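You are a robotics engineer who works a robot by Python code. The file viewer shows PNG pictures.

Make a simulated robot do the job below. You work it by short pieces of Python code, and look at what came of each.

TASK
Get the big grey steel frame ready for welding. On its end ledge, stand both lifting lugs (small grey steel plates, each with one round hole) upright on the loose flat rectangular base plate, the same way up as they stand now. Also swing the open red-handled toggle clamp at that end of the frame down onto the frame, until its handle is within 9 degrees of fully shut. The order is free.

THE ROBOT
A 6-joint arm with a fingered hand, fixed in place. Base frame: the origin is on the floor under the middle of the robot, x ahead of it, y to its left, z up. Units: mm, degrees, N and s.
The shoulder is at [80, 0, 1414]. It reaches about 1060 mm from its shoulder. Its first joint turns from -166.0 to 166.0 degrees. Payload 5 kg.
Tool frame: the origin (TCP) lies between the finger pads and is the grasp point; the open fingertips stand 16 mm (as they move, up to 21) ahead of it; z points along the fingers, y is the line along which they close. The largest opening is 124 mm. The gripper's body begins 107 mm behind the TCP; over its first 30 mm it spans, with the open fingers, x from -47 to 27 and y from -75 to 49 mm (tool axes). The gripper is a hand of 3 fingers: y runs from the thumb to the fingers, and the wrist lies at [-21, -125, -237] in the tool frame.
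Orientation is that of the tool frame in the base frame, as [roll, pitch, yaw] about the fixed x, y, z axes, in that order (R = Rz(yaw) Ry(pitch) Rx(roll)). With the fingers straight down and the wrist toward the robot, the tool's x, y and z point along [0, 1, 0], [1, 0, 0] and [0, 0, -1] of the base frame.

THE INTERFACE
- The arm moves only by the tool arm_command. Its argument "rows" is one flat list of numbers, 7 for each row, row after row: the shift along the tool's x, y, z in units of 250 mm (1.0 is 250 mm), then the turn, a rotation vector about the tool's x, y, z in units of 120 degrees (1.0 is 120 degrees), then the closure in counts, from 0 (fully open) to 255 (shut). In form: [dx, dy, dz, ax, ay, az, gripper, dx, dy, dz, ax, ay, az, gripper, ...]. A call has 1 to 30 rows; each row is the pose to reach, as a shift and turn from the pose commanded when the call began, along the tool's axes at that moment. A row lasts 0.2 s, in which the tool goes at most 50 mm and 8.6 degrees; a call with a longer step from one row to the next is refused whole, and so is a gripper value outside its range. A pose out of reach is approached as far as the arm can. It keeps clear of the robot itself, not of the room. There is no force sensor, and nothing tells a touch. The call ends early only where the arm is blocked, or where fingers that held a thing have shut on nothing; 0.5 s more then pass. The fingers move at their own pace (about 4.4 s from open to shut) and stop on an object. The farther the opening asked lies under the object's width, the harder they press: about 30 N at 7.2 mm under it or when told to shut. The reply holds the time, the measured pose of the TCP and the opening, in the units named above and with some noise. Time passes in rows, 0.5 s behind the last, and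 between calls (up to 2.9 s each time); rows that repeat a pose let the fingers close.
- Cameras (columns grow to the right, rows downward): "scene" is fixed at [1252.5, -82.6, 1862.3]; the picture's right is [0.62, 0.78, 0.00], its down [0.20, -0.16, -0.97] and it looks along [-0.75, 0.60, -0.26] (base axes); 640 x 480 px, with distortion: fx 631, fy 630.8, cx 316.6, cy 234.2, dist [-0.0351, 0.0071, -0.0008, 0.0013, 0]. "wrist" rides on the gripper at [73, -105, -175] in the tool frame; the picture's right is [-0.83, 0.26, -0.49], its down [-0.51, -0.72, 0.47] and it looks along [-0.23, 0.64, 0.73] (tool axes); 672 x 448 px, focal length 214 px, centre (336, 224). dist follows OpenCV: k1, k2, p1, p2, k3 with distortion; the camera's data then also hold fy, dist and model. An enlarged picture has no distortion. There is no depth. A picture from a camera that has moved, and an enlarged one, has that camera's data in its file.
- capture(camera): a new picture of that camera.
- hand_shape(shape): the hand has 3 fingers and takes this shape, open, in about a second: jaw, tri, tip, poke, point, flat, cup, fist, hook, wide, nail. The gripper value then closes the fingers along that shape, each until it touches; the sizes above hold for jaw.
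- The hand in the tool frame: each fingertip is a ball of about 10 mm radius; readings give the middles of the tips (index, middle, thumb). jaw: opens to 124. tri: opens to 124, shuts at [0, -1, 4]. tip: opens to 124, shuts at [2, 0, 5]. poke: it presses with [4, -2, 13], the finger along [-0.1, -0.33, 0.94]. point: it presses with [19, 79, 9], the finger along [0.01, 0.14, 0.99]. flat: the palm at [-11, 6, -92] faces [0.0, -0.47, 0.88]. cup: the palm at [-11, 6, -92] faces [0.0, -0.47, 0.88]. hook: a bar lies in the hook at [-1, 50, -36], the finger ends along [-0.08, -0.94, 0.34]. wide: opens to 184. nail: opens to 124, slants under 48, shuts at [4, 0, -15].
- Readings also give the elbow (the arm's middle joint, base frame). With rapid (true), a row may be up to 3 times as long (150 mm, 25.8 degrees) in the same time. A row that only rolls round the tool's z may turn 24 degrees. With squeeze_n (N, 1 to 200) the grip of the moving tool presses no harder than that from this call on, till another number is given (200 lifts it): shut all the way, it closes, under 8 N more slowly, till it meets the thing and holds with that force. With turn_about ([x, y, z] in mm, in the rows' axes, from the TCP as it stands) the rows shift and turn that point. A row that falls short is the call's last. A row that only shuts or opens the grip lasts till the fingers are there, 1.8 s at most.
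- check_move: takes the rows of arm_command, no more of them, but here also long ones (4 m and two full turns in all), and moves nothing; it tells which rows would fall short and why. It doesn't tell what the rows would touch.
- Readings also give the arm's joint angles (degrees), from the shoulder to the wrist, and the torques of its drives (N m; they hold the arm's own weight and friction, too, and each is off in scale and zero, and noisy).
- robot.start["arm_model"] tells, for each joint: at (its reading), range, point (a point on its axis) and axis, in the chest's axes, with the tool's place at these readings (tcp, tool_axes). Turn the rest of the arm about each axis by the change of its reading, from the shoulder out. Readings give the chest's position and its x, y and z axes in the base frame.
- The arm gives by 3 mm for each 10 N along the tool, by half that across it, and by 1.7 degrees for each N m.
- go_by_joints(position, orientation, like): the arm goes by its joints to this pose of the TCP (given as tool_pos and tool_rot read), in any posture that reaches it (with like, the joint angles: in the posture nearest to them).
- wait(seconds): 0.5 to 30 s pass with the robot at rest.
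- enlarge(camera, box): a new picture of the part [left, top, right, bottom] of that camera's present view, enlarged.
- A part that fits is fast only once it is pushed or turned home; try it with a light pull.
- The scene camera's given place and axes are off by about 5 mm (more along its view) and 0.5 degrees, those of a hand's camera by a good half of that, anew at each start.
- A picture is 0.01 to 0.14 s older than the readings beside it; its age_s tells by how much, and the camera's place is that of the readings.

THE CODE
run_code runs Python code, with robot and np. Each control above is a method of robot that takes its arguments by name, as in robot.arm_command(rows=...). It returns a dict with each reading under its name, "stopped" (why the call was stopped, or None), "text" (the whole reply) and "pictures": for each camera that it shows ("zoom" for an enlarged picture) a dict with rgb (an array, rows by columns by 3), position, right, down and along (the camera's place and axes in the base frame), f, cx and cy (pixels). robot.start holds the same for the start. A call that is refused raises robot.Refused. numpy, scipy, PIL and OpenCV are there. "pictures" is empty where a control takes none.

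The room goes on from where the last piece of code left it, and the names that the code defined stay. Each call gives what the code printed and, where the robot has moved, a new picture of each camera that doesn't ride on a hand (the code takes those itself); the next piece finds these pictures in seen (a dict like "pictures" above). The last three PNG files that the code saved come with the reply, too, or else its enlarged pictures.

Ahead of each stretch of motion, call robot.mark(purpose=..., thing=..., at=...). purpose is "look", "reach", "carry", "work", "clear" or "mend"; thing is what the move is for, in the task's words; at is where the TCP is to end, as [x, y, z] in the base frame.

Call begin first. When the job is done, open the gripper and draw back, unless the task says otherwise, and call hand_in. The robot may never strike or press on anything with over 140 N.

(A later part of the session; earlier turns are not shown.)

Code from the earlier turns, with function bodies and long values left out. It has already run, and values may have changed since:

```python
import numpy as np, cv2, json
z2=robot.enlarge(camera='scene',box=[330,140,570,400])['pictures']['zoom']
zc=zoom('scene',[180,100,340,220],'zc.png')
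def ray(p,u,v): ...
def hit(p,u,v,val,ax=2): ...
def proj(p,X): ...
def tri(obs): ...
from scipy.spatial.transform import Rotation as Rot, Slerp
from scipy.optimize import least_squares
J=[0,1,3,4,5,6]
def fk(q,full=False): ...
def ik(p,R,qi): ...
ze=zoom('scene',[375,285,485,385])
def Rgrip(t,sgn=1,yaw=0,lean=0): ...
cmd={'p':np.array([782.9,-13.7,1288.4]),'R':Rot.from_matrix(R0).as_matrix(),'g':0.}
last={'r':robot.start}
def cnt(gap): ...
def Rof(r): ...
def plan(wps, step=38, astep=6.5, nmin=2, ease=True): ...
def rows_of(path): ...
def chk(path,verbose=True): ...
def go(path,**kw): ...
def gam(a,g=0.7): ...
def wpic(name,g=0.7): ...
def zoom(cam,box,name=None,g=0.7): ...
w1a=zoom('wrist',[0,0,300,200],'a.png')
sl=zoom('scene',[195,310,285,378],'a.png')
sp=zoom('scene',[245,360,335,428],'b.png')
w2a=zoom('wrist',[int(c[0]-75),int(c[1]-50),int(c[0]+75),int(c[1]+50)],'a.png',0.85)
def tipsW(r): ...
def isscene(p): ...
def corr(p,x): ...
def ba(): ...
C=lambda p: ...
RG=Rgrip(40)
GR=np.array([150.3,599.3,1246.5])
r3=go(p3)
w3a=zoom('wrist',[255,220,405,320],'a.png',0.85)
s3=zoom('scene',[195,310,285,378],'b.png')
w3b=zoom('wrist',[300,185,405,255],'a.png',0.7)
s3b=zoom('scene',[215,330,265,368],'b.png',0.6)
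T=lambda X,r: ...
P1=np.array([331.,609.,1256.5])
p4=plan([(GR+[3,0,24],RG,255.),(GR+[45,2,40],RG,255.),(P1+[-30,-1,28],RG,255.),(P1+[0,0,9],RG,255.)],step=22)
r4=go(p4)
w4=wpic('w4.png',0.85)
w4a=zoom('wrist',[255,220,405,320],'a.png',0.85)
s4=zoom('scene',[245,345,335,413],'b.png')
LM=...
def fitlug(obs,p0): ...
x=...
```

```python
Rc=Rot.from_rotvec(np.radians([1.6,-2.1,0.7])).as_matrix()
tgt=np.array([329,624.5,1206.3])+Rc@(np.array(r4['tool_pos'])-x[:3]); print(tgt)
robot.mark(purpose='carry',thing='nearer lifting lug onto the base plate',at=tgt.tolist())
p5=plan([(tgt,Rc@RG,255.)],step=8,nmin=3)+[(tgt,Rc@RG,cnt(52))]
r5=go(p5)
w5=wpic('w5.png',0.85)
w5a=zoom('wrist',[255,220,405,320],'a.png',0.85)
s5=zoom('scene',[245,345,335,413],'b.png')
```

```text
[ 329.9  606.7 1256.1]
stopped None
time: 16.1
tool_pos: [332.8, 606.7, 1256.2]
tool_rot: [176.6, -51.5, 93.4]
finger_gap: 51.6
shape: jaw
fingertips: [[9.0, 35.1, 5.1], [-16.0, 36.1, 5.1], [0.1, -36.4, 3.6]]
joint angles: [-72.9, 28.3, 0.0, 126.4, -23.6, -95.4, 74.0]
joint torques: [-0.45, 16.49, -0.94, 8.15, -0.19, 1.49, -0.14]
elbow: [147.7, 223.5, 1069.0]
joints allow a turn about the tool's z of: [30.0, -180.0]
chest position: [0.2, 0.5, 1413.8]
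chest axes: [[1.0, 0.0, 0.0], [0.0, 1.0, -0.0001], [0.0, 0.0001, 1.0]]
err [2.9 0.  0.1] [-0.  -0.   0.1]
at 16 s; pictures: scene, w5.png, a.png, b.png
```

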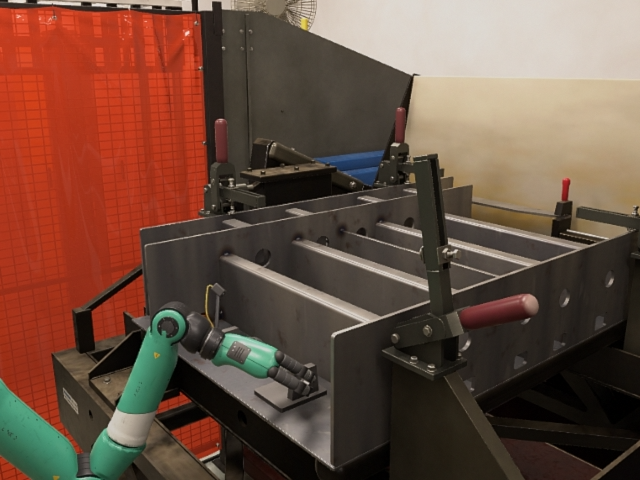

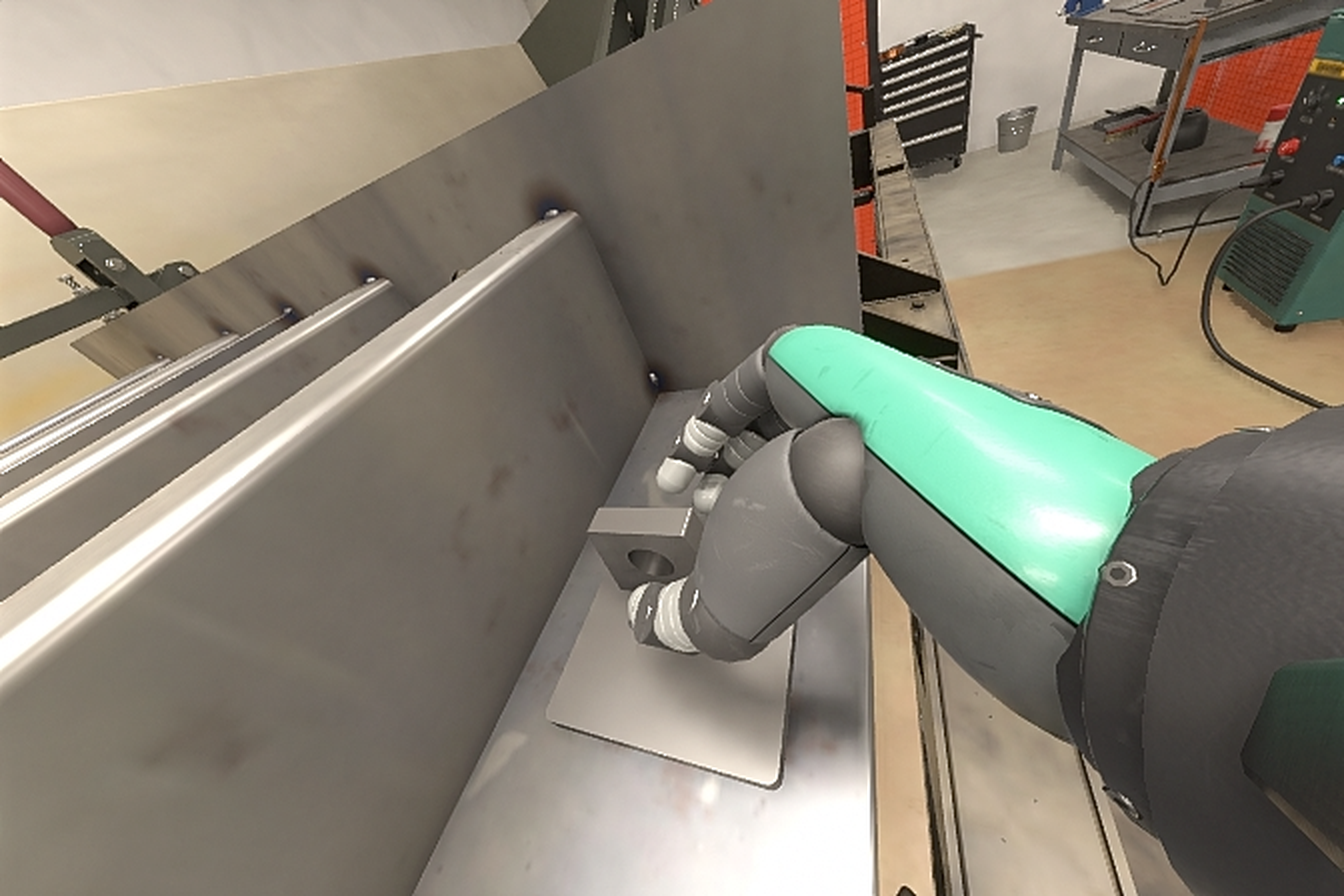

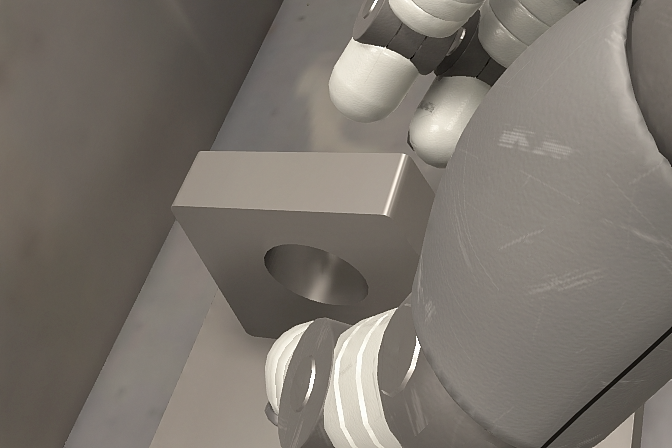

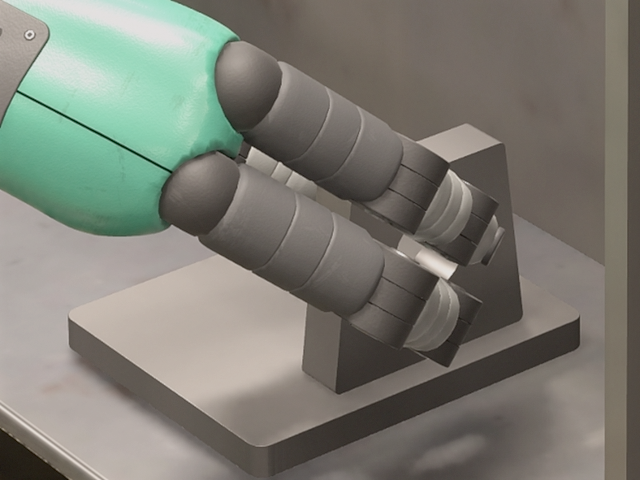

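```python
x1=fitlug([(s5,'btr',504,144),(s5,'btl',467,123),(s5,'bbr',524,318),(s5,'fbr',336,395),(s5,'fbl',302,370),(w5a,'btr',198,151),(w5a,'btl',170,206),(w5a,'ftr',405,153),(w5a,'ftl',390,216),(w5a,'bbl',246,333)],[330,625,1207])
G2=np.array([51.5,599.3,1246.8])
pa=plan([([329,575,1284],Rgrip(39),cnt(52)),([312,558,1291],Rgrip(38),cnt(52))],step=25)
chk(pa,False)
save=dict(cmd); cmd['p'],cmd['R'],cmd['g']=np.array(pa[-1][0]),pa[-1][1],pa[-1][2]
pb=plan([([100,552,1286],Rgrip(37),cnt(52)),([53,563,1275],Rgrip(38),cnt(52)),(G2,RG,cnt(52))],step=27)+[(G2,RG,255.)]
q=np.array(last['r']['joint angles']);worst=0
for p,R,g in pb:
    q,e=ik(np.array(p),R,q);worst=max(worst,e);print(np.array(p),q[J],round(e,1))
cmd.update(save)
if worst<0.1:
    robot.mark(purpose='clear',thing='first lifting lug',at=[312,558,1291]); go(pa)
    robot.mark(purpose='reach',thing='second lifting lug',at=G2.tolist()); r6=go(pb)
    w6=wpic('w6.png',0.85)
    w6a=zoom('wrist',[255,220,405,320],'a.png',0.85)
    s6=zoom('scene',[175,300,265,368],'b.png')
```

```text
foot [ 332.8  623.2 1207.1] rot [0.5 0.1 0.1] rms 0.44
every row is in reach
fingertips at the last pose, as now bent (base frame): [[347.0, 568.0, 1294.0], [348.0, 552.0, 1275.0], [275.0, 560.0, 1288.0]]
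[ 303.1  557.3 1291. ] [ -74.6   29.7  135.9  -25.5 -106.5   72. ] 0.0
[ 285.5  556.1 1290.9] [ -77.2   29.2  136.9  -27.9 -107.1   72.5] 0.0
[ 259.3  554.6 1290.7] [ -81.2   28.7  138.   -31.5 -107.9   73.2] 0.0
[ 233.3  553.6 1290.4] [ -85.4   28.3  138.7  -35.3 -108.5   73.9] 0.0
[ 207.6  552.8 1289.9] [ -89.5   28.   139.1  -39.1 -109.1   74.8] 0.0
[ 182.1  552.4 1289.3] [ -93.7   27.9  139.1  -42.9 -109.5   75.7] 0.0
[ 156.9  552.1 1288.5] [ -97.8   27.8  138.7  -46.5 -109.9   76.7] 0.0
[ 131.8  552.  1287.5] [-101.8   27.9  138.   -50.  -110.2   77.9] 0.0
[ 106.8  552.  1286.4] [-105.7   28.1  137.1  -53.3 -110.4   79.2] 0.0
[  78.3  554.  1283.6] [-109.8   28.4  135.2  -56.6 -110.6   81. ] 0.0
[  54.3  561.2 1276.7] [-112.7   28.8  132.4  -58.5 -110.6   83.3] 0.0
[  52.   574.9 1265.3] [-112.1   28.7  129.7  -57.2 -109.6   85.1] 0.0
[  51.6  590.4 1253.5] [-111.3   28.7  126.9  -55.7 -108.4   86.9] 0.0
[  51.5  599.3 1246.8] [-110.8   28.8  125.2  -54.9 -107.7   87.9] 0.0
[  51.5  599.3 1246.8] [-110.8   28.8  125.2  -54.9 -107.7   87.9] 0.0
stopped None
time: 17.5
tool_pos: [309.8, 557.7, 1290.9]
tool_rot: [179.7, -51.7, 90.3]
finger_gap: 51.7
shape: jaw
fingertips: [[9.0, 35.1, 5.1], [-16.0, 36.1, 5.1], [0.1, -36.4, 3.6]]
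joint angles: [-73.4, 30.2, 0.0, 135.3, -24.4, -106.6, 71.4]
joint torques: [-0.36, 15.72, -1.38, 5.04, -0.04, 1.36, -0.13]
elbow: [149.0, 235.4, 1077.0]
joints allow a turn about the tool's z of: [10.0, -180.0]
chest position: [0.1, 0.5, 1413.8]
chest axes: [[1.0, 0.0, 0.0001], [0.0, 1.0, -0.0001], [-0.0001, 0.0001, 1.0]]
err [-2.2 -0.3 -0.1] [-0.3 -0.2  0.1]
stopped None
time: 23.4
tool_pos: [52.8, 598.1, 1244.3]
tool_rot: [-179.7, -50.2, 90.0]
finger_gap: 11.2
shape: jaw
fingertips: [[7.3, 13.1, 4.4], [-15.2, 12.7, 3.6], [-0.3, -16.8, 2.2]]
joint angles: [-110.7, 28.5, 0.0, 125.5, -54.7, -107.5, 88.0]
joint torques: [-0.01, 15.64, -0.41, 7.03, -0.62, 1.07, -0.09]
elbow: [-2.0, 217.1, 1068.4]
joints allow a turn about the tool's z of: [10.0, -190.0]
chest position: [0.2, 0.5, 1413.8]
chest axes: [[1.0, 0.0, 0.0], [0.0, 1.0, -0.0001], [0.0, 0.0001, 1.0]]
err [ 1.3 -1.2 -2.5] [0.2 0.2 0.2]
at 23 s; pictures: scene, w6.png, a.png, b.png
```

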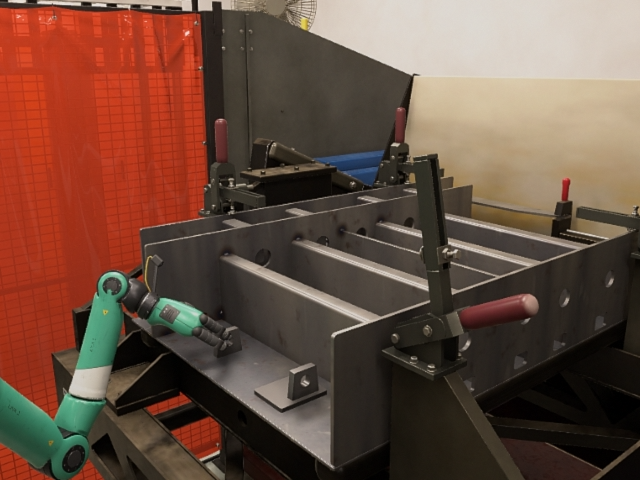

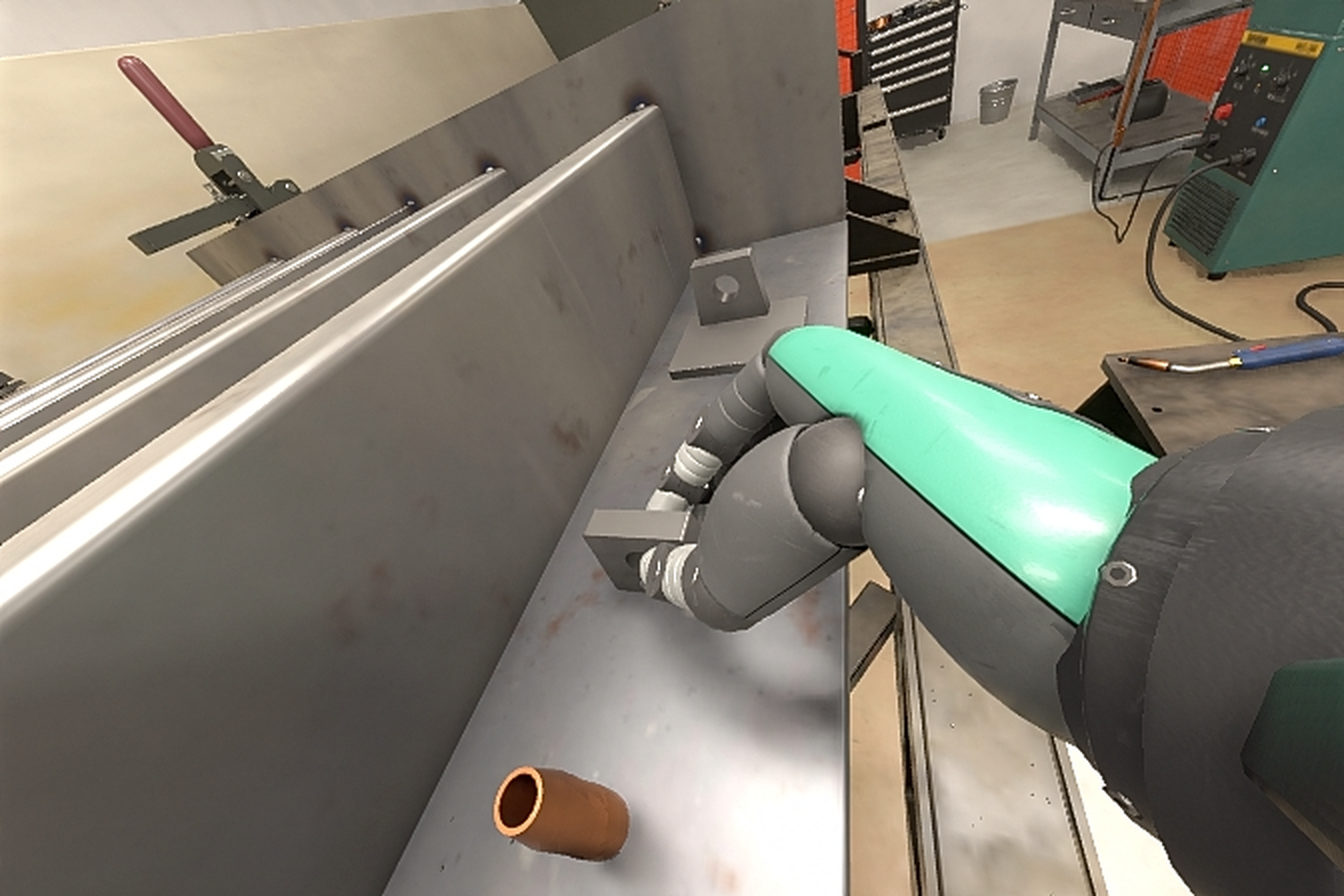

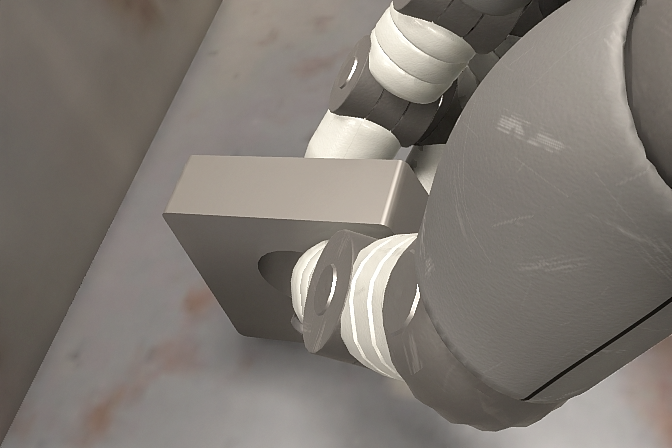

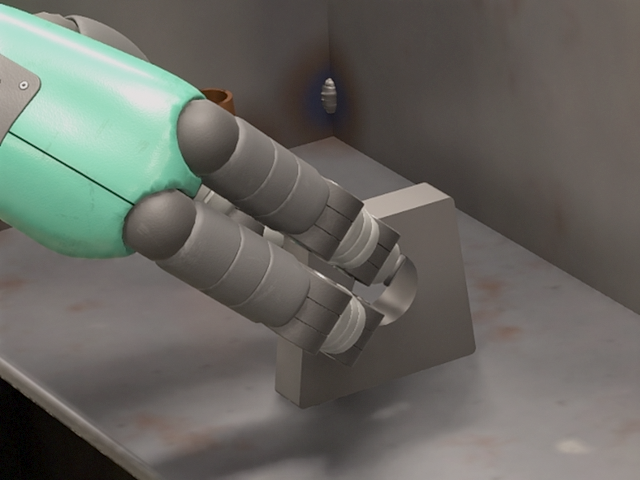

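```python
P2=np.array([269.5,585.,1255.5]); R2=Rot.from_rotvec(np.radians([1.2,-1.5,0.5])).as_matrix()@RG
robot.mark(purpose='carry',thing='second lifting lug onto the base plate',at=P2.tolist())
p7=plan([(G2+[3,0,23],RG,255.),(G2+[45,-3,38],RG,255.),(P2+[-30,1,28],R2,255.),(P2+[0,0,9],R2,255.)],step=22)
chk(p7,False)
r7=go(p7)
w7=wpic('w7.png',0.85)
w7a=zoom('wrist',[255,200,420,310],'a.png',0.85)
s7=zoom('scene',[235,340,335,415],'b.png')
```

```text
every row is in reach
fingertips at the last pose, as now bent (base frame): [[282.0, 593.0, 1267.0], [283.0, 579.0, 1250.0], [253.0, 587.0, 1261.0]]
stopped None
time: 26.7
tool_pos: [269.2, 583.2, 1263.1]
tool_rot: [177.5, -51.1, 92.3]
finger_gap: 9.9
shape: jaw
fingertips: [[6.5, 13.2, 5.3], [-15.8, 11.7, 4.3], [-0.3, -16.8, 2.2]]
joint angles: [-80.8, 27.1, 0.0, 132.6, -30.8, -101.9, 74.7]
joint torques: [-1.02, 17.09, -0.8, 9.04, -0.64, 2.27, 0.25]
elbow: [115.4, 220.9, 1060.7]
joints allow a turn about the tool's z of: [20.0, -180.0]
chest position: [0.1, 0.6, 1413.8]
chest axes: [[1.0, 0.0, 0.0], [0.0, 1.0, -0.0002], [0.0, 0.0002, 1.0]]
err [-0.3 -1.8 -1.4] [-0.1 -0.1 -0.1]
at 27 s; pictures: scene, w7.png, a.png, b.png
```

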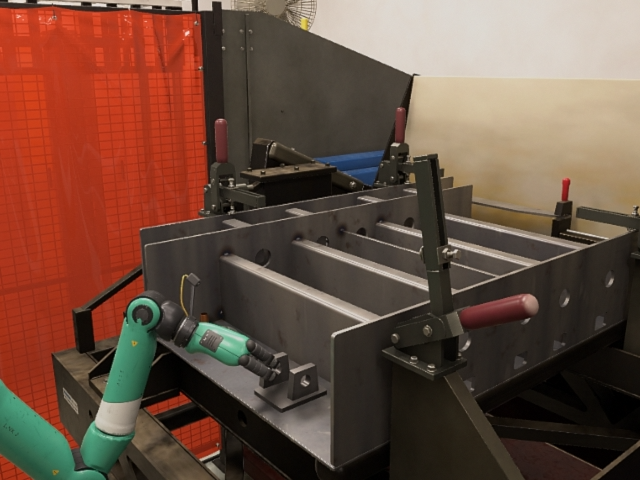

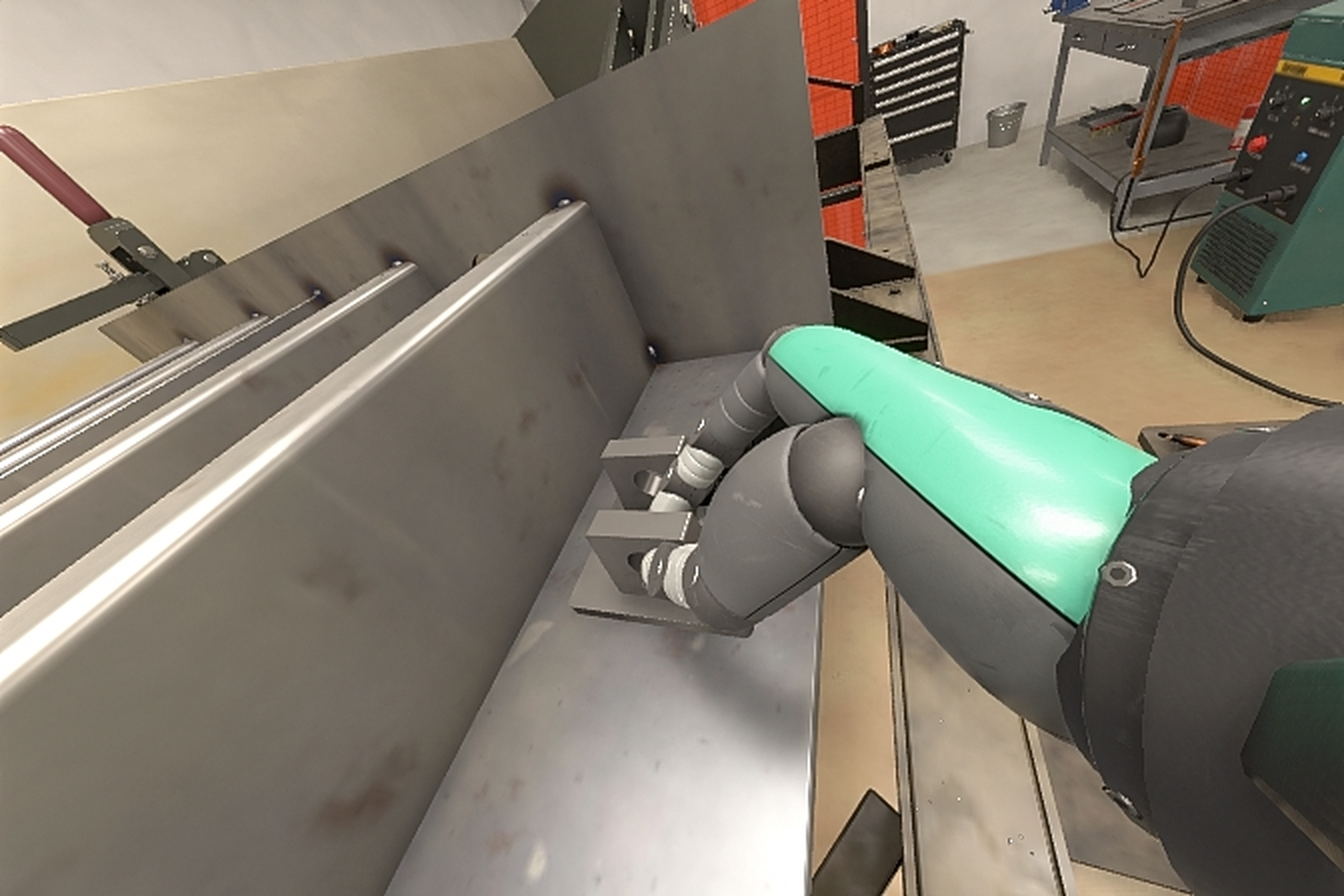

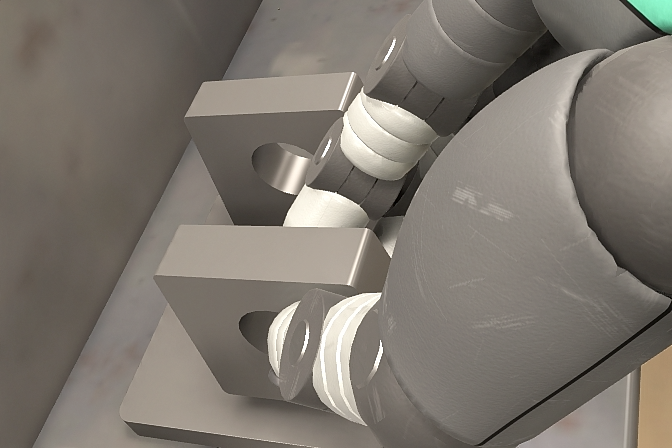

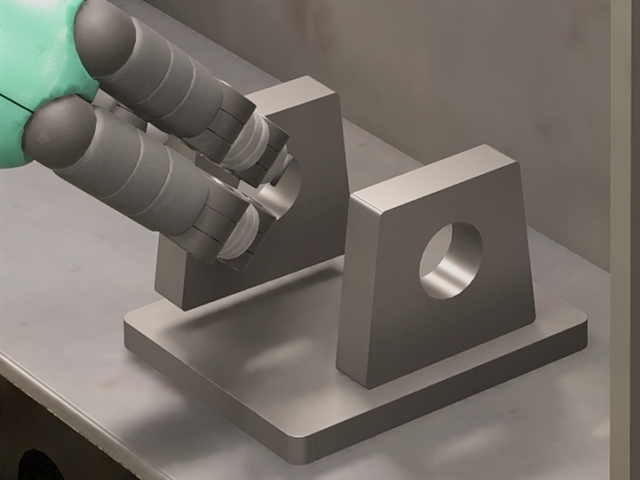

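```python
x=fitlug([(s7,'btr',339,93),(s7,'btl',307,74),(s7,'fbr',183,311),(s7,'fbl',154,289),(w7a,'btr',179,224),(w7a,'btl',152,275),(w7a,'ftr',367,228),(w7a,'ftl',353,287),(w7a,'bbl',224,392)],[270,603,1215])
```

```text
foot [ 266.8  598.8 1215.3] rot [-0.4  0.9 -0.5] rms 0.35
at 27 s; pictures: none, as the robot has not moved
```

```python
Rc=Rot.from_rotvec(np.radians([0.4,-0.7,0.4])).as_matrix()
tgt=np.array([270.3,603.5,1206.5])+Rc@(np.array(r7['tool_pos'])-x[:3]); print(tgt)
robot.mark(purpose='carry',thing='second lifting lug onto the base plate',at=tgt.tolist())
p8=plan([(tgt+[-0.5,-0.7,4],Rc@R2,255.),(tgt,Rc@R2,255.)],step=7,nmin=3)+[(tgt,Rc@R2,cnt(34))]
r8=go(p8)
w8a=zoom('wrist',[255,200,420,310],'a.png',0.85)
s8=zoom('scene',[235,340,335,415],'b.png')
```

```text
[ 272.2  587.6 1254.2]
stopped None
time: 28.9
tool_pos: [271.9, 587.8, 1253.4]
tool_rot: [176.8, -51.5, 93.5]
finger_gap: 34.5
shape: jaw
fingertips: [[7.8, 27.2, 5.1], [-14.8, 25.6, 4.6], [0.7, -28.3, 2.9]]
joint angles: [-80.3, 25.3, 0.0, 132.0, -30.0, -99.0, 75.5]
joint torques: [0.04, 15.64, -0.82, 8.6, -0.38, 1.43, -0.04]
elbow: [116.7, 209.4, 1056.2]
joints allow a turn about the tool's z of: [20.0, -180.0]
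chest position: [0.2, 0.5, 1413.8]
chest axes: [[1.0, 0.0, 0.0], [0.0, 1.0, -0.0001], [0.0, 0.0001, 1.0]]
err [-0.3  0.2 -0.8] [-0.   0.2  0.1]
at 29 s; pictures: scene, a.png, b.png
```

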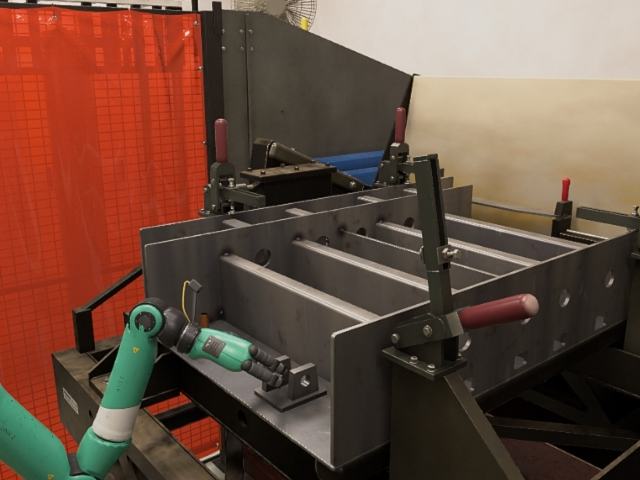

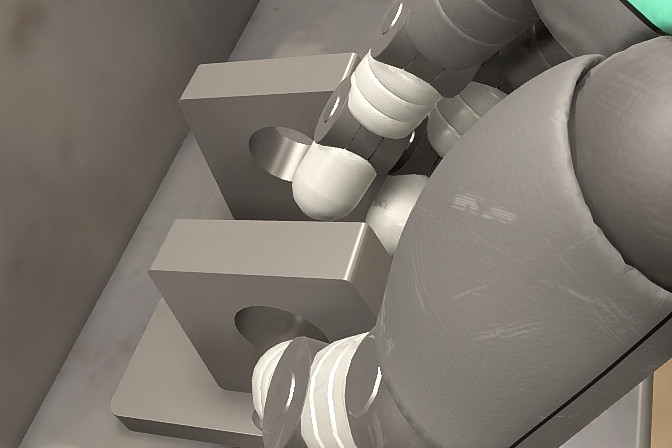

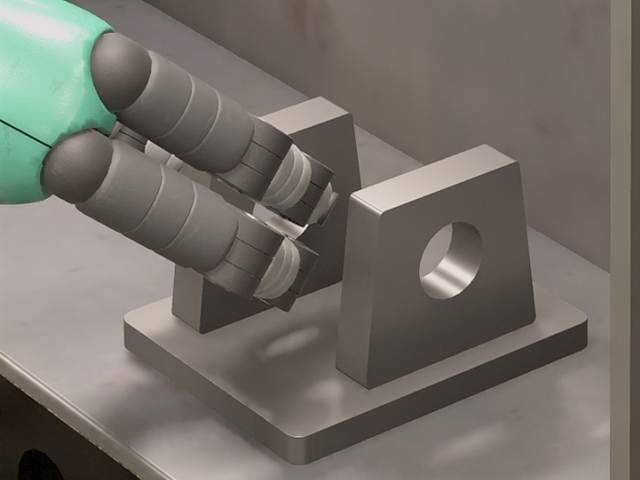

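```python
x2=fitlug([(s8,'btr',351,113),(s8,'btl',319,95),(s8,'fbr',200,335),(s8,'fbl',171,313),(w8a,'btr',174,218),(w8a,'btl',147,269),(w8a,'ftr',365,222),(w8a,'ftl',348,281),(w8a,'bbl',219,387)],[270,603,1207])
sh=zoom('scene',[440,275,550,355],'a.png',0.7)
sk=zoom('scene',[365,100,445,195],'b.png',0.6)
sc_=zoom('scene',[370,145,550,385],'c.png',0.6)
print('base',[hit(C(ze),*p,1396) for p in [(88,313),(336,431),(497,359)]])
print('bolt far',hit(C(ze),452,329,1404))
for yy in (614,618,622): print('pivot',hit(C(ze),147,259,yy,1))
print('handle end',tri([(C(w1a),405,66),(C(z2),468,302)]))
```

```text
foot [ 270.6  602.7 1207.8] rot [ 0.3  0.1 -0.1] rms 0.35
base [array([ 567.8,  610. , 1396. ]), array([ 680.9,  610.3, 1396. ]), array([ 681.5,  691.9, 1396. ])]
bolt far [ 667.4  685.  1404. ]
pivot [ 591.6  614.  1423.8]
pivot [ 587.8  618.  1421.3]
pivot [ 584.   622.  1418.8]
handle end (array([ 813. ,  647.8, 1544.5]), [0.9194039729725274, 0.919403972972766])
at 29 s; pictures: a.png, b.png, c.png
```

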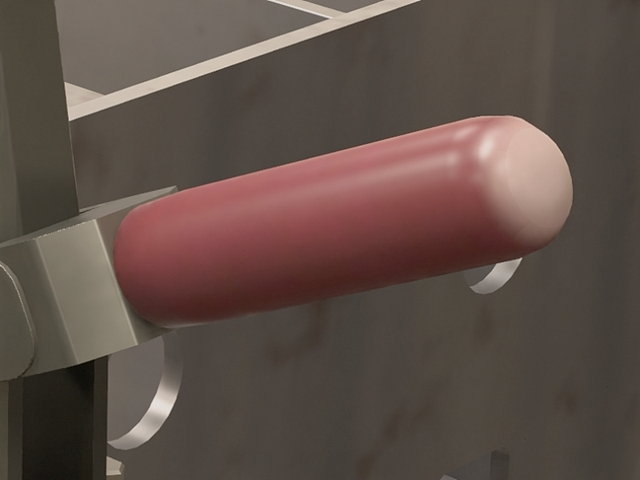

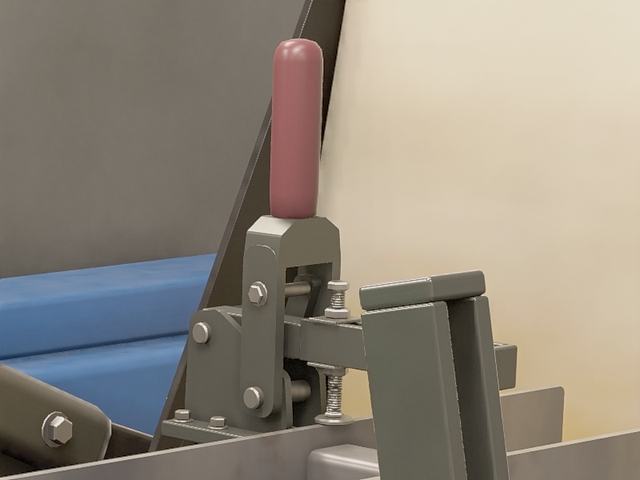

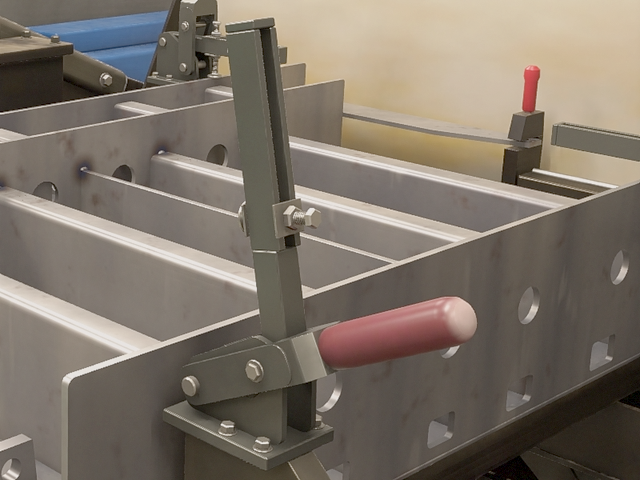

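```python
def plane(p,a,b):
    o,d1=ray(C(p),*a);_,d2=ray(C(p),*b);n=np.cross(d1,d2);return o,n/np.linalg.norm(n)
edges=[(sh,(180,190)),(sh,(470,120)),(sh,(185,325)),(sh,(520,257)),(w1a,(329,180)),(w1a,(370,70)),(w1a,(393,212)),(w1a,(430,103))]
def f(x):
    y,z,a,rad=x; A=np.array([750,y,z]); u=np.array([np.cos(np.radians(a)),0,np.sin(np.radians(a))]);res=[]
    for p,uv in edges:
        o,d=ray(C(p),*uv);n=np.cross(u,d);n/=np.linalg.norm(n);res.append(abs((A-o)@n)-rad)
    return res
r=least_squares(f,[651,1510,28,17]);print(r.x,np.round(r.fun,2).tolist())
yc=r.x[0]
print('cap',hit(C(sh),535,181,yc,1),'root',hit(C(sh),160,262,yc,1))
print('bar top',hit(C(sc_),250,22,yc,1),'bar mid',hit(C(sc_),275,245,yc,1),'spindle head',hit(C(sc_),313,218,yc,1))
print('wall top',hit(C(ze),200,116,549,0),hit(C(ze),500,20,549,0))
# shut clamps: handle lean in the x-z plane
for nm,p,a,b,yy in (('near left',zc,(163,85),(170,245),hit(C(zc),211,450,1446)[1]),('far left',sk,(298,50),(293,212),hit(C(sk),333,420,1446)[1])):
    A=hit(C(p),*a,yy,1);B=hit(C(p),*b,yy,1);print(nm,A,B,np.degrees(np.arctan2(A[0]-B[0],A[2]-B[2])))
yy=hit(C(zc),211,450,1446); print(yy,[hit(C(zc),*a,yy[1]-37,1) for a in [(134,429),(130,326),(101,362)]])
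```

```text
[ 651.3 1508.8   27.8   17. ] [0.21, -0.11, -0.11, 0.19, -0.47, 0.37, -0.14, 0.06]
cap [ 813.2  651.3 1541.5] root [ 707.5  651.3 1486.8]
bar top [ 610.2  651.3 1724.2] bar mid [ 645.3  651.3 1552.7] spindle head [ 680.6  651.3 1583. ]
wall top [ 549.   684.6 1445.3] [ 549.   859.3 1442. ]
near left [-334.3  848.4 1705.9] [-334.1  848.4 1590.9] -0.07826580259379805
far left [-329.5 1582.9 1704.1] [-329.6 1582.9 1590.3] 0.06318243926791699
[-288.3  848.4 1446. ] [array([-333.9,  811.4, 1459.2]), array([-332.6,  811.4, 1535.8]), array([-378.2,  811.4, 1502.4])]
at 29 s; pictures: none, as the robot has not moved
```

```python
PIV=np.array([590.,651.3,1424.3]); RH=212.
def hp(a,dy=0.,rh=None):
    rh=rh or RH
    u=np.array([np.cos(np.radians(a)),0,np.sin(np.radians(a))]);z=np.array([0,1.,0])
    return PIV+rh*u+[0,dy,0],np.c_[u,np.cross(z,u),z]
A0=27.8
HP=np.array([[x,y,z] for x in(-37,31) for y in(-83,0,80) for z in(15,-40,-100,-159)],float)
BOX={'wall':([541,520,1190],[551,1900,1447]),'clampbase':([565,608,1100],[715,695,1505]),'bar':([590,630,1450],[690,672,1730]),'lugs':([260,566,1197],[342,660,1268])}
def clear(path):
    for p,R,g in path:
        W=HP@R.T+p
        print(np.array(p),{k:int(np.min(np.linalg.norm(np.maximum(0,np.maximum(np.array(a)-W,W-np.array(b))),axis=1))) for k,(a,b) in BOX.items()})
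pc=plan([([271,562,1276],cmd['R'],cnt(34)),([276,538,1305],Rgrip(34),cnt(34))],step=22)
chk(pc)
save=dict(cmd); cmd['p'],cmd['R'],cmd['g']=np.array(pc[-1][0]),pc[-1][1],pc[-1][2]
pre,Rpre=hp(A0,-62)
Ry=lambda a:Rot.from_euler('y',a,degrees=True).as_matrix()
pd=plan([([370,495,1410],Ry(12)@Rgrip(17),cnt(48)),([545,480,1505],Ry(35)@Rgrip(5),cnt(66)),([735,535,1523],Ry(58)@Rgrip(0),cnt(76)),(pre,Rpre,cnt(76))],step=36)
q=np.array(last['r']['joint angles'])
for p,R,g in pd+[(*hp(a,2),255) for a in np.linspace(A0,92,9)]:
    q,e=ik(np.array(p),R,q);print(np.array(p),q[J],round(e,1),fk(q,True)[2][3])
clear(pd)
cmd.update(save)
```

```text
[ 271.7  582.8 1257.8] [-80.3  25.4 132.8 -30.2 -99.8  74.9] 0.0 elb [ 115.9  210.9 1056.4] wr [ 145.   381.5 1383.7] 185
[ 271.1  573.4 1265.3] [ -80.2   25.9  134.5  -30.2 -101.5   73.8] 0.0 elb [ 116.9  213.4 1058. ] wr [ 144.5  372.2 1391.2] 185
[ 271.   560.5 1277.5] [ -79.8   26.8  136.7  -30.3 -104.2   72.1] 0.0 elb [ 119.2  219.  1061.6] wr [ 144.4  359.2 1403.4] 185
[ 272.6  548.7 1290.7] [ -79.1   27.5  139.   -29.6 -106.1   71.9] 0.0 elb [ 123.   222.6 1064.3] wr [ 146.7  344.8 1413. ] 185
[ 274.7  541.4 1300.1] [ -78.2   27.8  140.6  -28.5 -106.8   72.9] 0.0 elb [ 126.5  223.5 1065.4] wr [ 149.6  334.4 1417.8] 185
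[ 276.  538. 1305.] [ -77.8   27.9  141.3  -28.  -107.1   73.5] 0.0 elb [ 128.4  223.9 1065.9] wr [ 151.3  329.2 1420.1] 185
every row is in reach
fingertips at the last pose, as now bent (base frame): [[303.0, 547.0, 1308.0], [302.0, 534.0, 1289.0], [248.0, 541.0, 1303.0]]
[ 282.2  533.6 1314.2] [ -76.2   28.5  142.2  -26.  -107.6   74.3] 0.0 [ 135.4  226.1 1068.3]
[ 295.2  525.2 1332.2] [ -73.    29.8  143.6  -22.1 -108.6   76. ] 0.0 [ 150.5  230.3 1073.9]
[ 316.   513.4 1358. ] [ -67.8   32.2  144.9  -15.8 -110.2   79.4] 0.0 [ 176.3  235.7 1084.1]
[ 338.3  503.6 1381.9] [ -62.4   34.8  145.1   -9.3 -111.5   83.6] 0.0 [ 204.7  239.  1096.2]
[ 362.2  496.5 1403.7] [ -57.3   37.7  144.    -3.  -112.5   88.1] 0.0 [ 234.   239.8 1110. ]
[ 387.8  492.2 1423.7] [ -52.5   40.7  141.8    3.1 -113.1   92.9] 0.0 [ 263.   238.5 1125.5]
[ 415.8  488.4 1444.1] [ -48.    44.   138.7    8.7 -113.3   97.9] 0.0 [ 291.9  235.  1142.9]
[ 445.6  485.1 1463.7] [ -43.8   47.2  134.9   13.8 -113.   102.8] 0.0 [ 319.1  229.3 1161.2]
[ 476.7  482.5 1481.1] [ -40.1   50.2  130.4   18.2 -112.2  107.4] 0.0 [ 343.4  221.7 1179.2]
[ 508.3  480.8 1495. ] [ -36.8   53.   125.5   22.1 -111.1  111.2] 0.0 [ 364.2  213.  1196. ]
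[ 539.9  480.  1504.1] [ -34.1   55.3  120.4   25.3 -109.6  114.3] 0.0 [ 381.2  203.9 1210.6]
[ 572.3  481.5 1509.2] [ -31.8   57.5  114.6   28.  -107.8  116.5] 0.0 [ 395.3  195.7 1224.4]
[ 606.9  487.  1513.7] [ -30.1   60.   107.7   30.  -105.6  118.5] 0.0 [ 408.   190.2 1241. ]
[ 642.2  495.7 1517.4] [ -28.9   62.9   99.9   31.6 -103.1  120. ] 0.0 [ 419.3  187.2 1260.5]
[ 676.5  507.2 1520.3] [ -28.1   66.2   91.4   32.7 -100.3  121. ] 0.0 [ 428.9  186.2 1282.6]
[ 708.2  520.6 1522.3] [-27.7  69.6  82.5  33.6 -97.2 121.3] 0.0 [ 436.8  186.9 1306.8]
[ 735.5  535.3 1523. ] [-27.5  73.2  73.4  34.2 -93.9 120.9] 0.0 [ 442.4  188.9 1332.1]
[ 758.2  558.3 1523.1] [-28.2  77.3  63.2  34.3 -89.7 119.8] 0.0 [ 444.3  195.6 1361.9]
[ 771.4  578.8 1523.2] [-29.1  80.9  54.8  34.1 -86.1 118.5] 0.0 [ 443.4  202.3 1387.3]
[ 777.5  589.3 1523.2] [-29.6  82.9  50.   34.  -84.  117.6] 0.0 [ 442.4  205.5 1402.1]
[ 777.5  653.3 1523.2] [-33.8  91.1  31.1  32.  -73.1 114.5] 0.0 [ 424.   230.6 1461.4]
[ 761.9  653.3 1548.4] [-35.1  86.7  43.6  27.8 -75.2 113.8] 0.0 [ 420.8  239.5 1429.5]
[ 742.9  653.3 1571.2] [-36.5  83.4  53.2  23.9 -76.  111.7] 0.0 [ 414.8  248.2 1406.1]
[ 720.9  653.3 1591.1] [-38.1  80.6  61.5  20.2 -76.2 108.8] 0.0 [ 407.   256.8 1385.3]
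[ 696.3  653.3 1607.7] [-39.9  77.8  69.   16.7 -75.8 105.3] 0.0 [ 397.7  265.4 1365.4]
[ 669.7  653.3 1620.8] [-41.7  75.1  75.9  13.5 -74.8 101.3] 0.0 [ 386.7  273.7 1345.4]
[ 641.5  653.3 1630. ] [-43.7  72.2  82.2  10.5 -73.2  96.7] 0.0 [ 374.4  281.3 1324.8]
[ 612.3  653.3 1635.1] [-45.7  69.1  88.1   7.9 -71.   91.8] 0.0 [ 360.6  287.5 1303.2]
[ 582.6  653.3 1636.2] [-47.7  65.8  93.4   5.8 -68.1  86.4] 0.0 [ 345.8  291.9 1280.4]
[ 282.2  533.6 1314.2] {'wall': 178, 'clampbase': 207, 'bar': 265, 'lugs': 40}
[ 295.2  525.2 1332.2] {'wall': 164, 'clampbase': 196, 'bar': 249, 'lugs': 52}
[ 316.   513.4 1358. ] {'wall': 143, 'clampbase': 180, 'bar': 226, 'lugs': 74}
[ 338.3  503.6 1381.9] {'wall': 120, 'clampbase': 164, 'bar': 204, 'lugs': 96}
[ 362.2  496.5 1403.7] {'wall': 95, 'clampbase': 148, 'bar': 185, 'lugs': 117}
[ 387.8  492.2 1423.7] {'wall': 69, 'clampbase': 131, 'bar': 166, 'lugs': 140}
[ 415.8  488.4 1444.1] {'wall': 42, 'clampbase': 117, 'bar': 150, 'lugs': 167}
[ 445.6  485.1 1463.7] {'wall': 21, 'clampbase': 108, 'bar': 138, 'lugs': 196}
[ 476.7  482.5 1481.1] {'wall': 29, 'clampbase': 106, 'bar': 131, 'lugs': 226}
[ 508.3  480.8 1495. ] {'wall': 29, 'clampbase': 108, 'bar': 130, 'lugs': 254}
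[ 539.9  480.  1504.1] {'wall': 43, 'clampbase': 110, 'bar': 132, 'lugs': 280}
[ 572.3  481.5 1509.2] {'wall': 41, 'clampbase': 109, 'bar': 131, 'lugs': 304}
[ 606.9  487.  1513.7] {'wall': 53, 'clampbase': 104, 'bar': 126, 'lugs': 330}
[ 642.2  495.7 1517.4] {'wall': 78, 'clampbase': 96, 'bar': 118, 'lugs': 357}
[ 676.5  507.2 1520.3] {'wall': 108, 'clampbase': 86, 'bar': 107, 'lugs': 384}
[ 708.2  520.6 1522.3] {'wall': 137, 'clampbase': 72, 'bar': 94, 'lugs': 409}
[ 735.5  535.3 1523. ] {'wall': 163, 'clampbase': 57, 'bar': 79, 'lugs': 432}
[ 758.2  558.3 1523.1] {'wall': 184, 'clampbase': 36, 'bar': 56, 'lugs': 451}
[ 771.4  578.8 1523.2] {'wall': 196, 'clampbase': 27, 'bar': 37, 'lugs': 462}
[ 777.5  589.3 1523.2] {'wall': 202, 'clampbase': 30, 'bar': 30, 'lugs': 467}
at 29 s; pictures: scene
```

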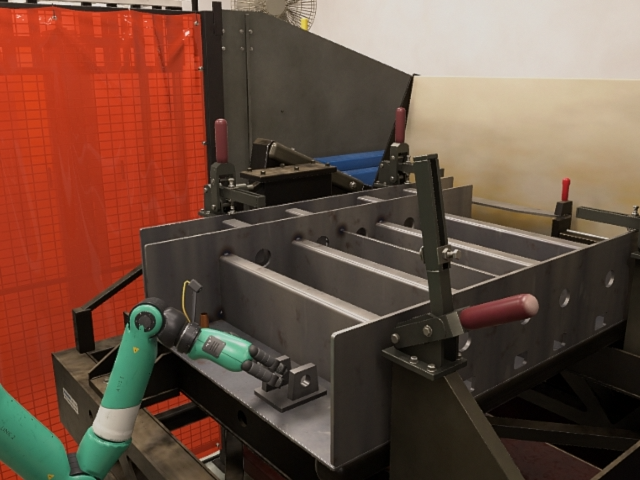

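```python
RH=210.
def hp(a,dy=0.,rh=None):
    rh=rh or RH
    u=np.array([np.cos(np.radians(a)),0,np.sin(np.radians(a))]);z=np.array([0,1.,0])
    return PIV+rh*u+[0,dy,0],np.c_[u,np.cross(z,u),z]@Ry(8)
save=dict(cmd); cmd['p'],cmd['R'],cmd['g']=np.array(pc[-1][0]),pc[-1][1],pc[-1][2]
pre,Rpre=hp(A0,-62)
pd=plan([([365,495,1425],Ry(12)@Rgrip(11),cnt(46)),([540,470,1520],Ry(35)@Rgrip(-3),cnt(64)),([735,530,1524],Ry(58)@Rgrip(-8),cnt(74)),(pre,Rpre,cnt(74))],step=36)
q=np.array(last['r']['joint angles'])
for p,R,g in pd+[(*hp(a,2),255) for a in np.linspace(A0,92,9)]:
    q,e=ik(np.array(p),R,q);print(np.array(p),q[J],round(e,1),fk(q,True)[2][3])
clear(pd[4:14])
cmd.update(save)
print(robot.check_move(rows=rows_of(pc+pd+[(*hp(A0,2),255.)]))['text'])
```

```text
[ 281.3  534.  1315.5] [ -76.4   28.3  142.4  -26.1 -107.1   74.6] 0.0 [ 134.5  225.1 1067.5]
[ 292.7  526.3 1336. ] [ -73.4   29.3  144.   -22.2 -107.1   77.1] 0.0 [ 147.7  227.5 1071.5]
[ 311.5  515.4 1365.1] [ -68.7   31.   145.7  -16.3 -107.2   81.4] 0.0 [ 170.1  230.9 1079. ]
[ 332.3  505.8 1391.9] [ -63.8   33.2  146.2  -10.4 -107.3   86.2] 0.0 [ 194.9  233.4 1088.5]
[ 354.9  497.8 1415.8] [ -58.9   35.7  145.6   -4.7 -107.6   91.1] 0.0 [ 221.4  234.7 1100. ]
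[ 379.4  491.4 1437.3] [ -54.2   38.5  144.1    0.8 -108.1   96. ] 0.0 [ 249.1  234.6 1114. ]
[ 407.3  485.3 1459.4] [ -49.6   41.8  141.6    6.  -108.5  101.2] 0.0 [ 278.3  232.9 1131. ]
[ 437.8  479.6 1480.8] [ -45.2   45.1  138.3   10.8 -108.7  106.6] 0.0 [ 306.8  228.7 1149.6]
[ 470.   474.8 1499.3] [ -41.3   48.3  134.3   15.  -108.3  111.6] 0.0 [ 332.6  221.9 1167.8]
[ 502.9  471.5 1513. ] [ -37.9   51.   129.8   18.7 -107.4  116. ] 0.0 [ 354.2  213.3 1183.9]
[ 535.5  470.  1519.7] [ -35.    53.1  125.    21.7 -106.1  119.3] 0.0 [ 371.1  204.  1196.4]
[ 568.9  471.8 1521.1] [ -32.7   54.8  119.6   24.2 -104.4  121.7] 0.0 [ 384.4  195.6 1207.3]
[ 605.   477.8 1522.1] [ -31.    57.   113.    26.1 -102.2  123.9] 0.0 [ 396.7  190.4 1221.3]
[ 641.7  487.5 1522.9] [-29.8  59.6 105.5  27.4 -99.8 125.6] 0.0 [ 407.9  188.  1238.5]
[ 677.1  500.1 1523.5] [-29.1  62.6  97.4  28.4 -97.  127. ] 0.0 [ 417.8  188.  1258.4]
[ 709.3  514.8 1523.9] [-28.8  65.8  89.   29.2 -94.1 127.7] 0.0 [ 426.1  189.9 1280.4]
[ 736.2  530.8 1524. ] [-28.8  69.1  80.8  29.7 -91.1 127.9] 0.0 [ 432.1  193.2 1302.9]
[ 757.8  556.  1523.4] [-29.7  72.7  71.7  29.5 -87.2 127.5] 0.0 [ 434.5  201.8 1328.6]
[ 770.2  578.  1522.7] [-30.7  75.6  64.6  29.1 -84.  126.9] 0.0 [ 434.1  210.  1349.2]
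[ 775.8  589.3 1522.2] [-31.2  77.2  60.8  29.  -82.3 126.5] 0.0 [ 433.6  214.1 1360.6]
[ 775.8  653.3 1522.2] [-35.5  82.9  47.   26.2 -73.6 125.5] 0.0 [ 419.   242.2 1401.9]
[ 760.3  653.3 1547.2] [-36.8  80.3  54.8  22.6 -73.5 122.8] 0.0 [ 412.9  248.9 1383.6]
[ 741.4  653.3 1569.8] [-38.2  78.   61.9  19.2 -72.9 119.6] 0.0 [ 405.6  255.8 1366.4]
[ 719.6  653.3 1589.5] [-39.7  75.6  68.5  16.1 -71.9 115.9] 0.0 [ 397.   262.8 1349.2]
[ 695.3  653.3 1606. ] [-41.2  73.1  74.6  13.2 -70.4 111.8] 0.0 [ 387.2  269.4 1331.7]
[ 668.9  653.3 1618.9] [-42.9  70.6  80.3  10.6 -68.4 107.2] 0.0 [ 376.2  275.4 1313.5]
[ 641.   653.3 1628. ] [-44.6  67.9  85.5   8.5 -65.8 102.2] 0.0 [ 364.2  280.4 1294.4]
[ 612.   653.3 1633.1] [-46.3  65.   90.4   6.8 -62.8  96.8] 0.0 [ 351.3  284.  1274.4]
[ 582.7  653.3 1634.2] [-47.9  61.9  94.7   5.8 -59.1  90.9] 0.0 [ 337.6  285.6 1253.6]
[ 354.9  497.8 1415.8] {'wall': 102, 'clampbase': 154, 'bar': 189, 'lugs': 125}
[ 379.4  491.4 1437.3] {'wall': 77, 'clampbase': 139, 'bar': 173, 'lugs': 149}
[ 407.3  485.3 1459.4] {'wall': 53, 'clampbase': 127, 'bar': 159, 'lugs': 178}
[ 437.8  479.6 1480.8] {'wall': 43, 'clampbase': 119, 'bar': 149, 'lugs': 208}
[ 470.   474.8 1499.3] {'wall': 34, 'clampbase': 118, 'bar': 143, 'lugs': 239}
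[ 502.9  471.5 1513. ] {'wall': 32, 'clampbase': 121, 'bar': 144, 'lugs': 268}
[ 535.5  470.  1519.7] {'wall': 44, 'clampbase': 121, 'bar': 143, 'lugs': 292}
[ 568.9  471.8 1521.1] {'wall': 55, 'clampbase': 118, 'bar': 140, 'lugs': 313}
[ 605.   477.8 1522.1] {'wall': 62, 'clampbase': 112, 'bar': 134, 'lugs': 337}
[ 641.7  487.5 1522.9] {'wall': 84, 'clampbase': 101, 'bar': 123, 'lugs': 363}
every row is in reach
fingertips at the last pose, as now bent (base frame): [[796.0, 657.0, 1501.0], [775.0, 660.0, 1492.0], [763.0, 656.0, 1546.0]]
at 29 s; pictures: scene
```

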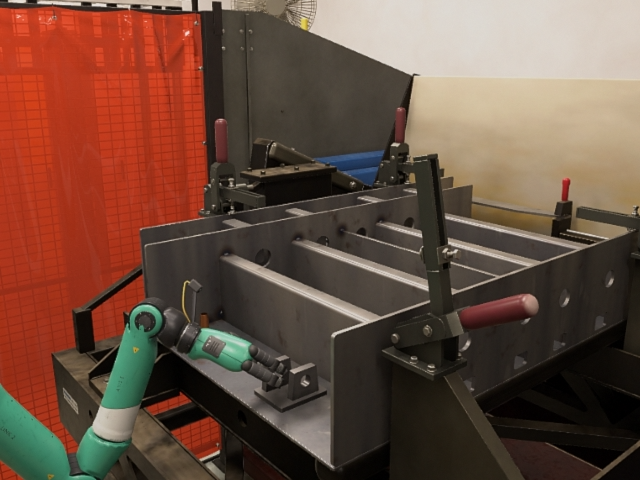

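```python
pc=plan([([272,562,1276],cmd['R'],cnt(34)),([276,538,1305],Rgrip(34),cnt(34))],step=22)
robot.mark(purpose='clear',thing='second lifting lug',at=[276,538,1305]); rr=go(pc)
assert rr['stopped'] is None
pd=plan([([370,499,1427],Ry(12)@Rgrip(11),cnt(46)),([540,470,1522],Ry(35)@Rgrip(-3),cnt(64)),([735,530,1524],Ry(58)@Rgrip(-8),cnt(74)),(pre,Rpre,cnt(74))],step=36)
t=robot.check_move(rows=rows_of(pd))['text'];print(t); assert t.startswith('every')
robot.mark(purpose='reach',thing='red handle of the open toggle clamp',at=hp(A0,2)[0].tolist()); r9=go(pd)
w9=wpic('w9.png',0.8)
s9=zoom('scene',[235,340,335,415],'a.png')
s9b=zoom('scene',[340,230,560,395],'b.png')
```

```text
stopped None
time: 30.4
tool_pos: [275.2, 540.1, 1304.9]
tool_rot: [-179.9, -56.1, 90.2]
finger_gap: 34.5
shape: jaw
fingertips: [[8.4, 26.8, 5.6], [-14.8, 25.6, 4.6], [0.7, -28.3, 2.9]]
joint angles: [-77.9, 28.0, 0.0, 141.2, -27.8, -107.0, 73.7]
joint torques: [-0.52, 14.7, -1.38, 4.92, 0.04, 1.5, 0.01]
elbow: [126.7, 225.2, 1064.2]
joints allow a turn about the tool's z of: [10.0, -180.0]
chest position: [0.1, 0.4, 1413.8]
chest axes: [[1.0, 0.0, 0.0], [0.0, 1.0, 0.0], [0.0, 0.0, 1.0]]
err [-0.8  2.1 -0.1] [0.1 0.1 0.3]
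every row is in reach
fingertips at the last pose, as now bent (base frame): [[797.0, 593.0, 1502.0], [776.0, 596.0, 1492.0], [763.0, 592.0, 1546.0]]
stopped None
time: 34.9
tool_pos: [773.6, 588.2, 1518.8]
tool_rot: [-85.8, -27.3, -9.0]
finger_gap: 73.1
shape: jaw
fingertips: [[9.1, 46.4, 5.1], [-15.5, 47.2, 4.7], [-0.2, -48.9, 3.6]]
joint angles: [-31.2, 76.6, 0.0, 61.7, 29.1, -82.7, 126.9]
joint torques: [-1.9, 26.54, -1.45, 11.1, 0.8, 1.27, -0.28]
elbow: [432.7, 212.3, 1357.7]
joints allow a turn about the tool's z of: [40.0, -90.0]
chest position: [0.3, 0.4, 1413.8]
chest axes: [[1.0, 0.0, -0.0001], [0.0, 1.0, 0.0], [0.0001, 0.0, 1.0]]
err [-2.2 -1.1 -3.4] [0.  0.2 0. ]
at 35 s; pictures: scene, w9.png, a.png, b.png
```

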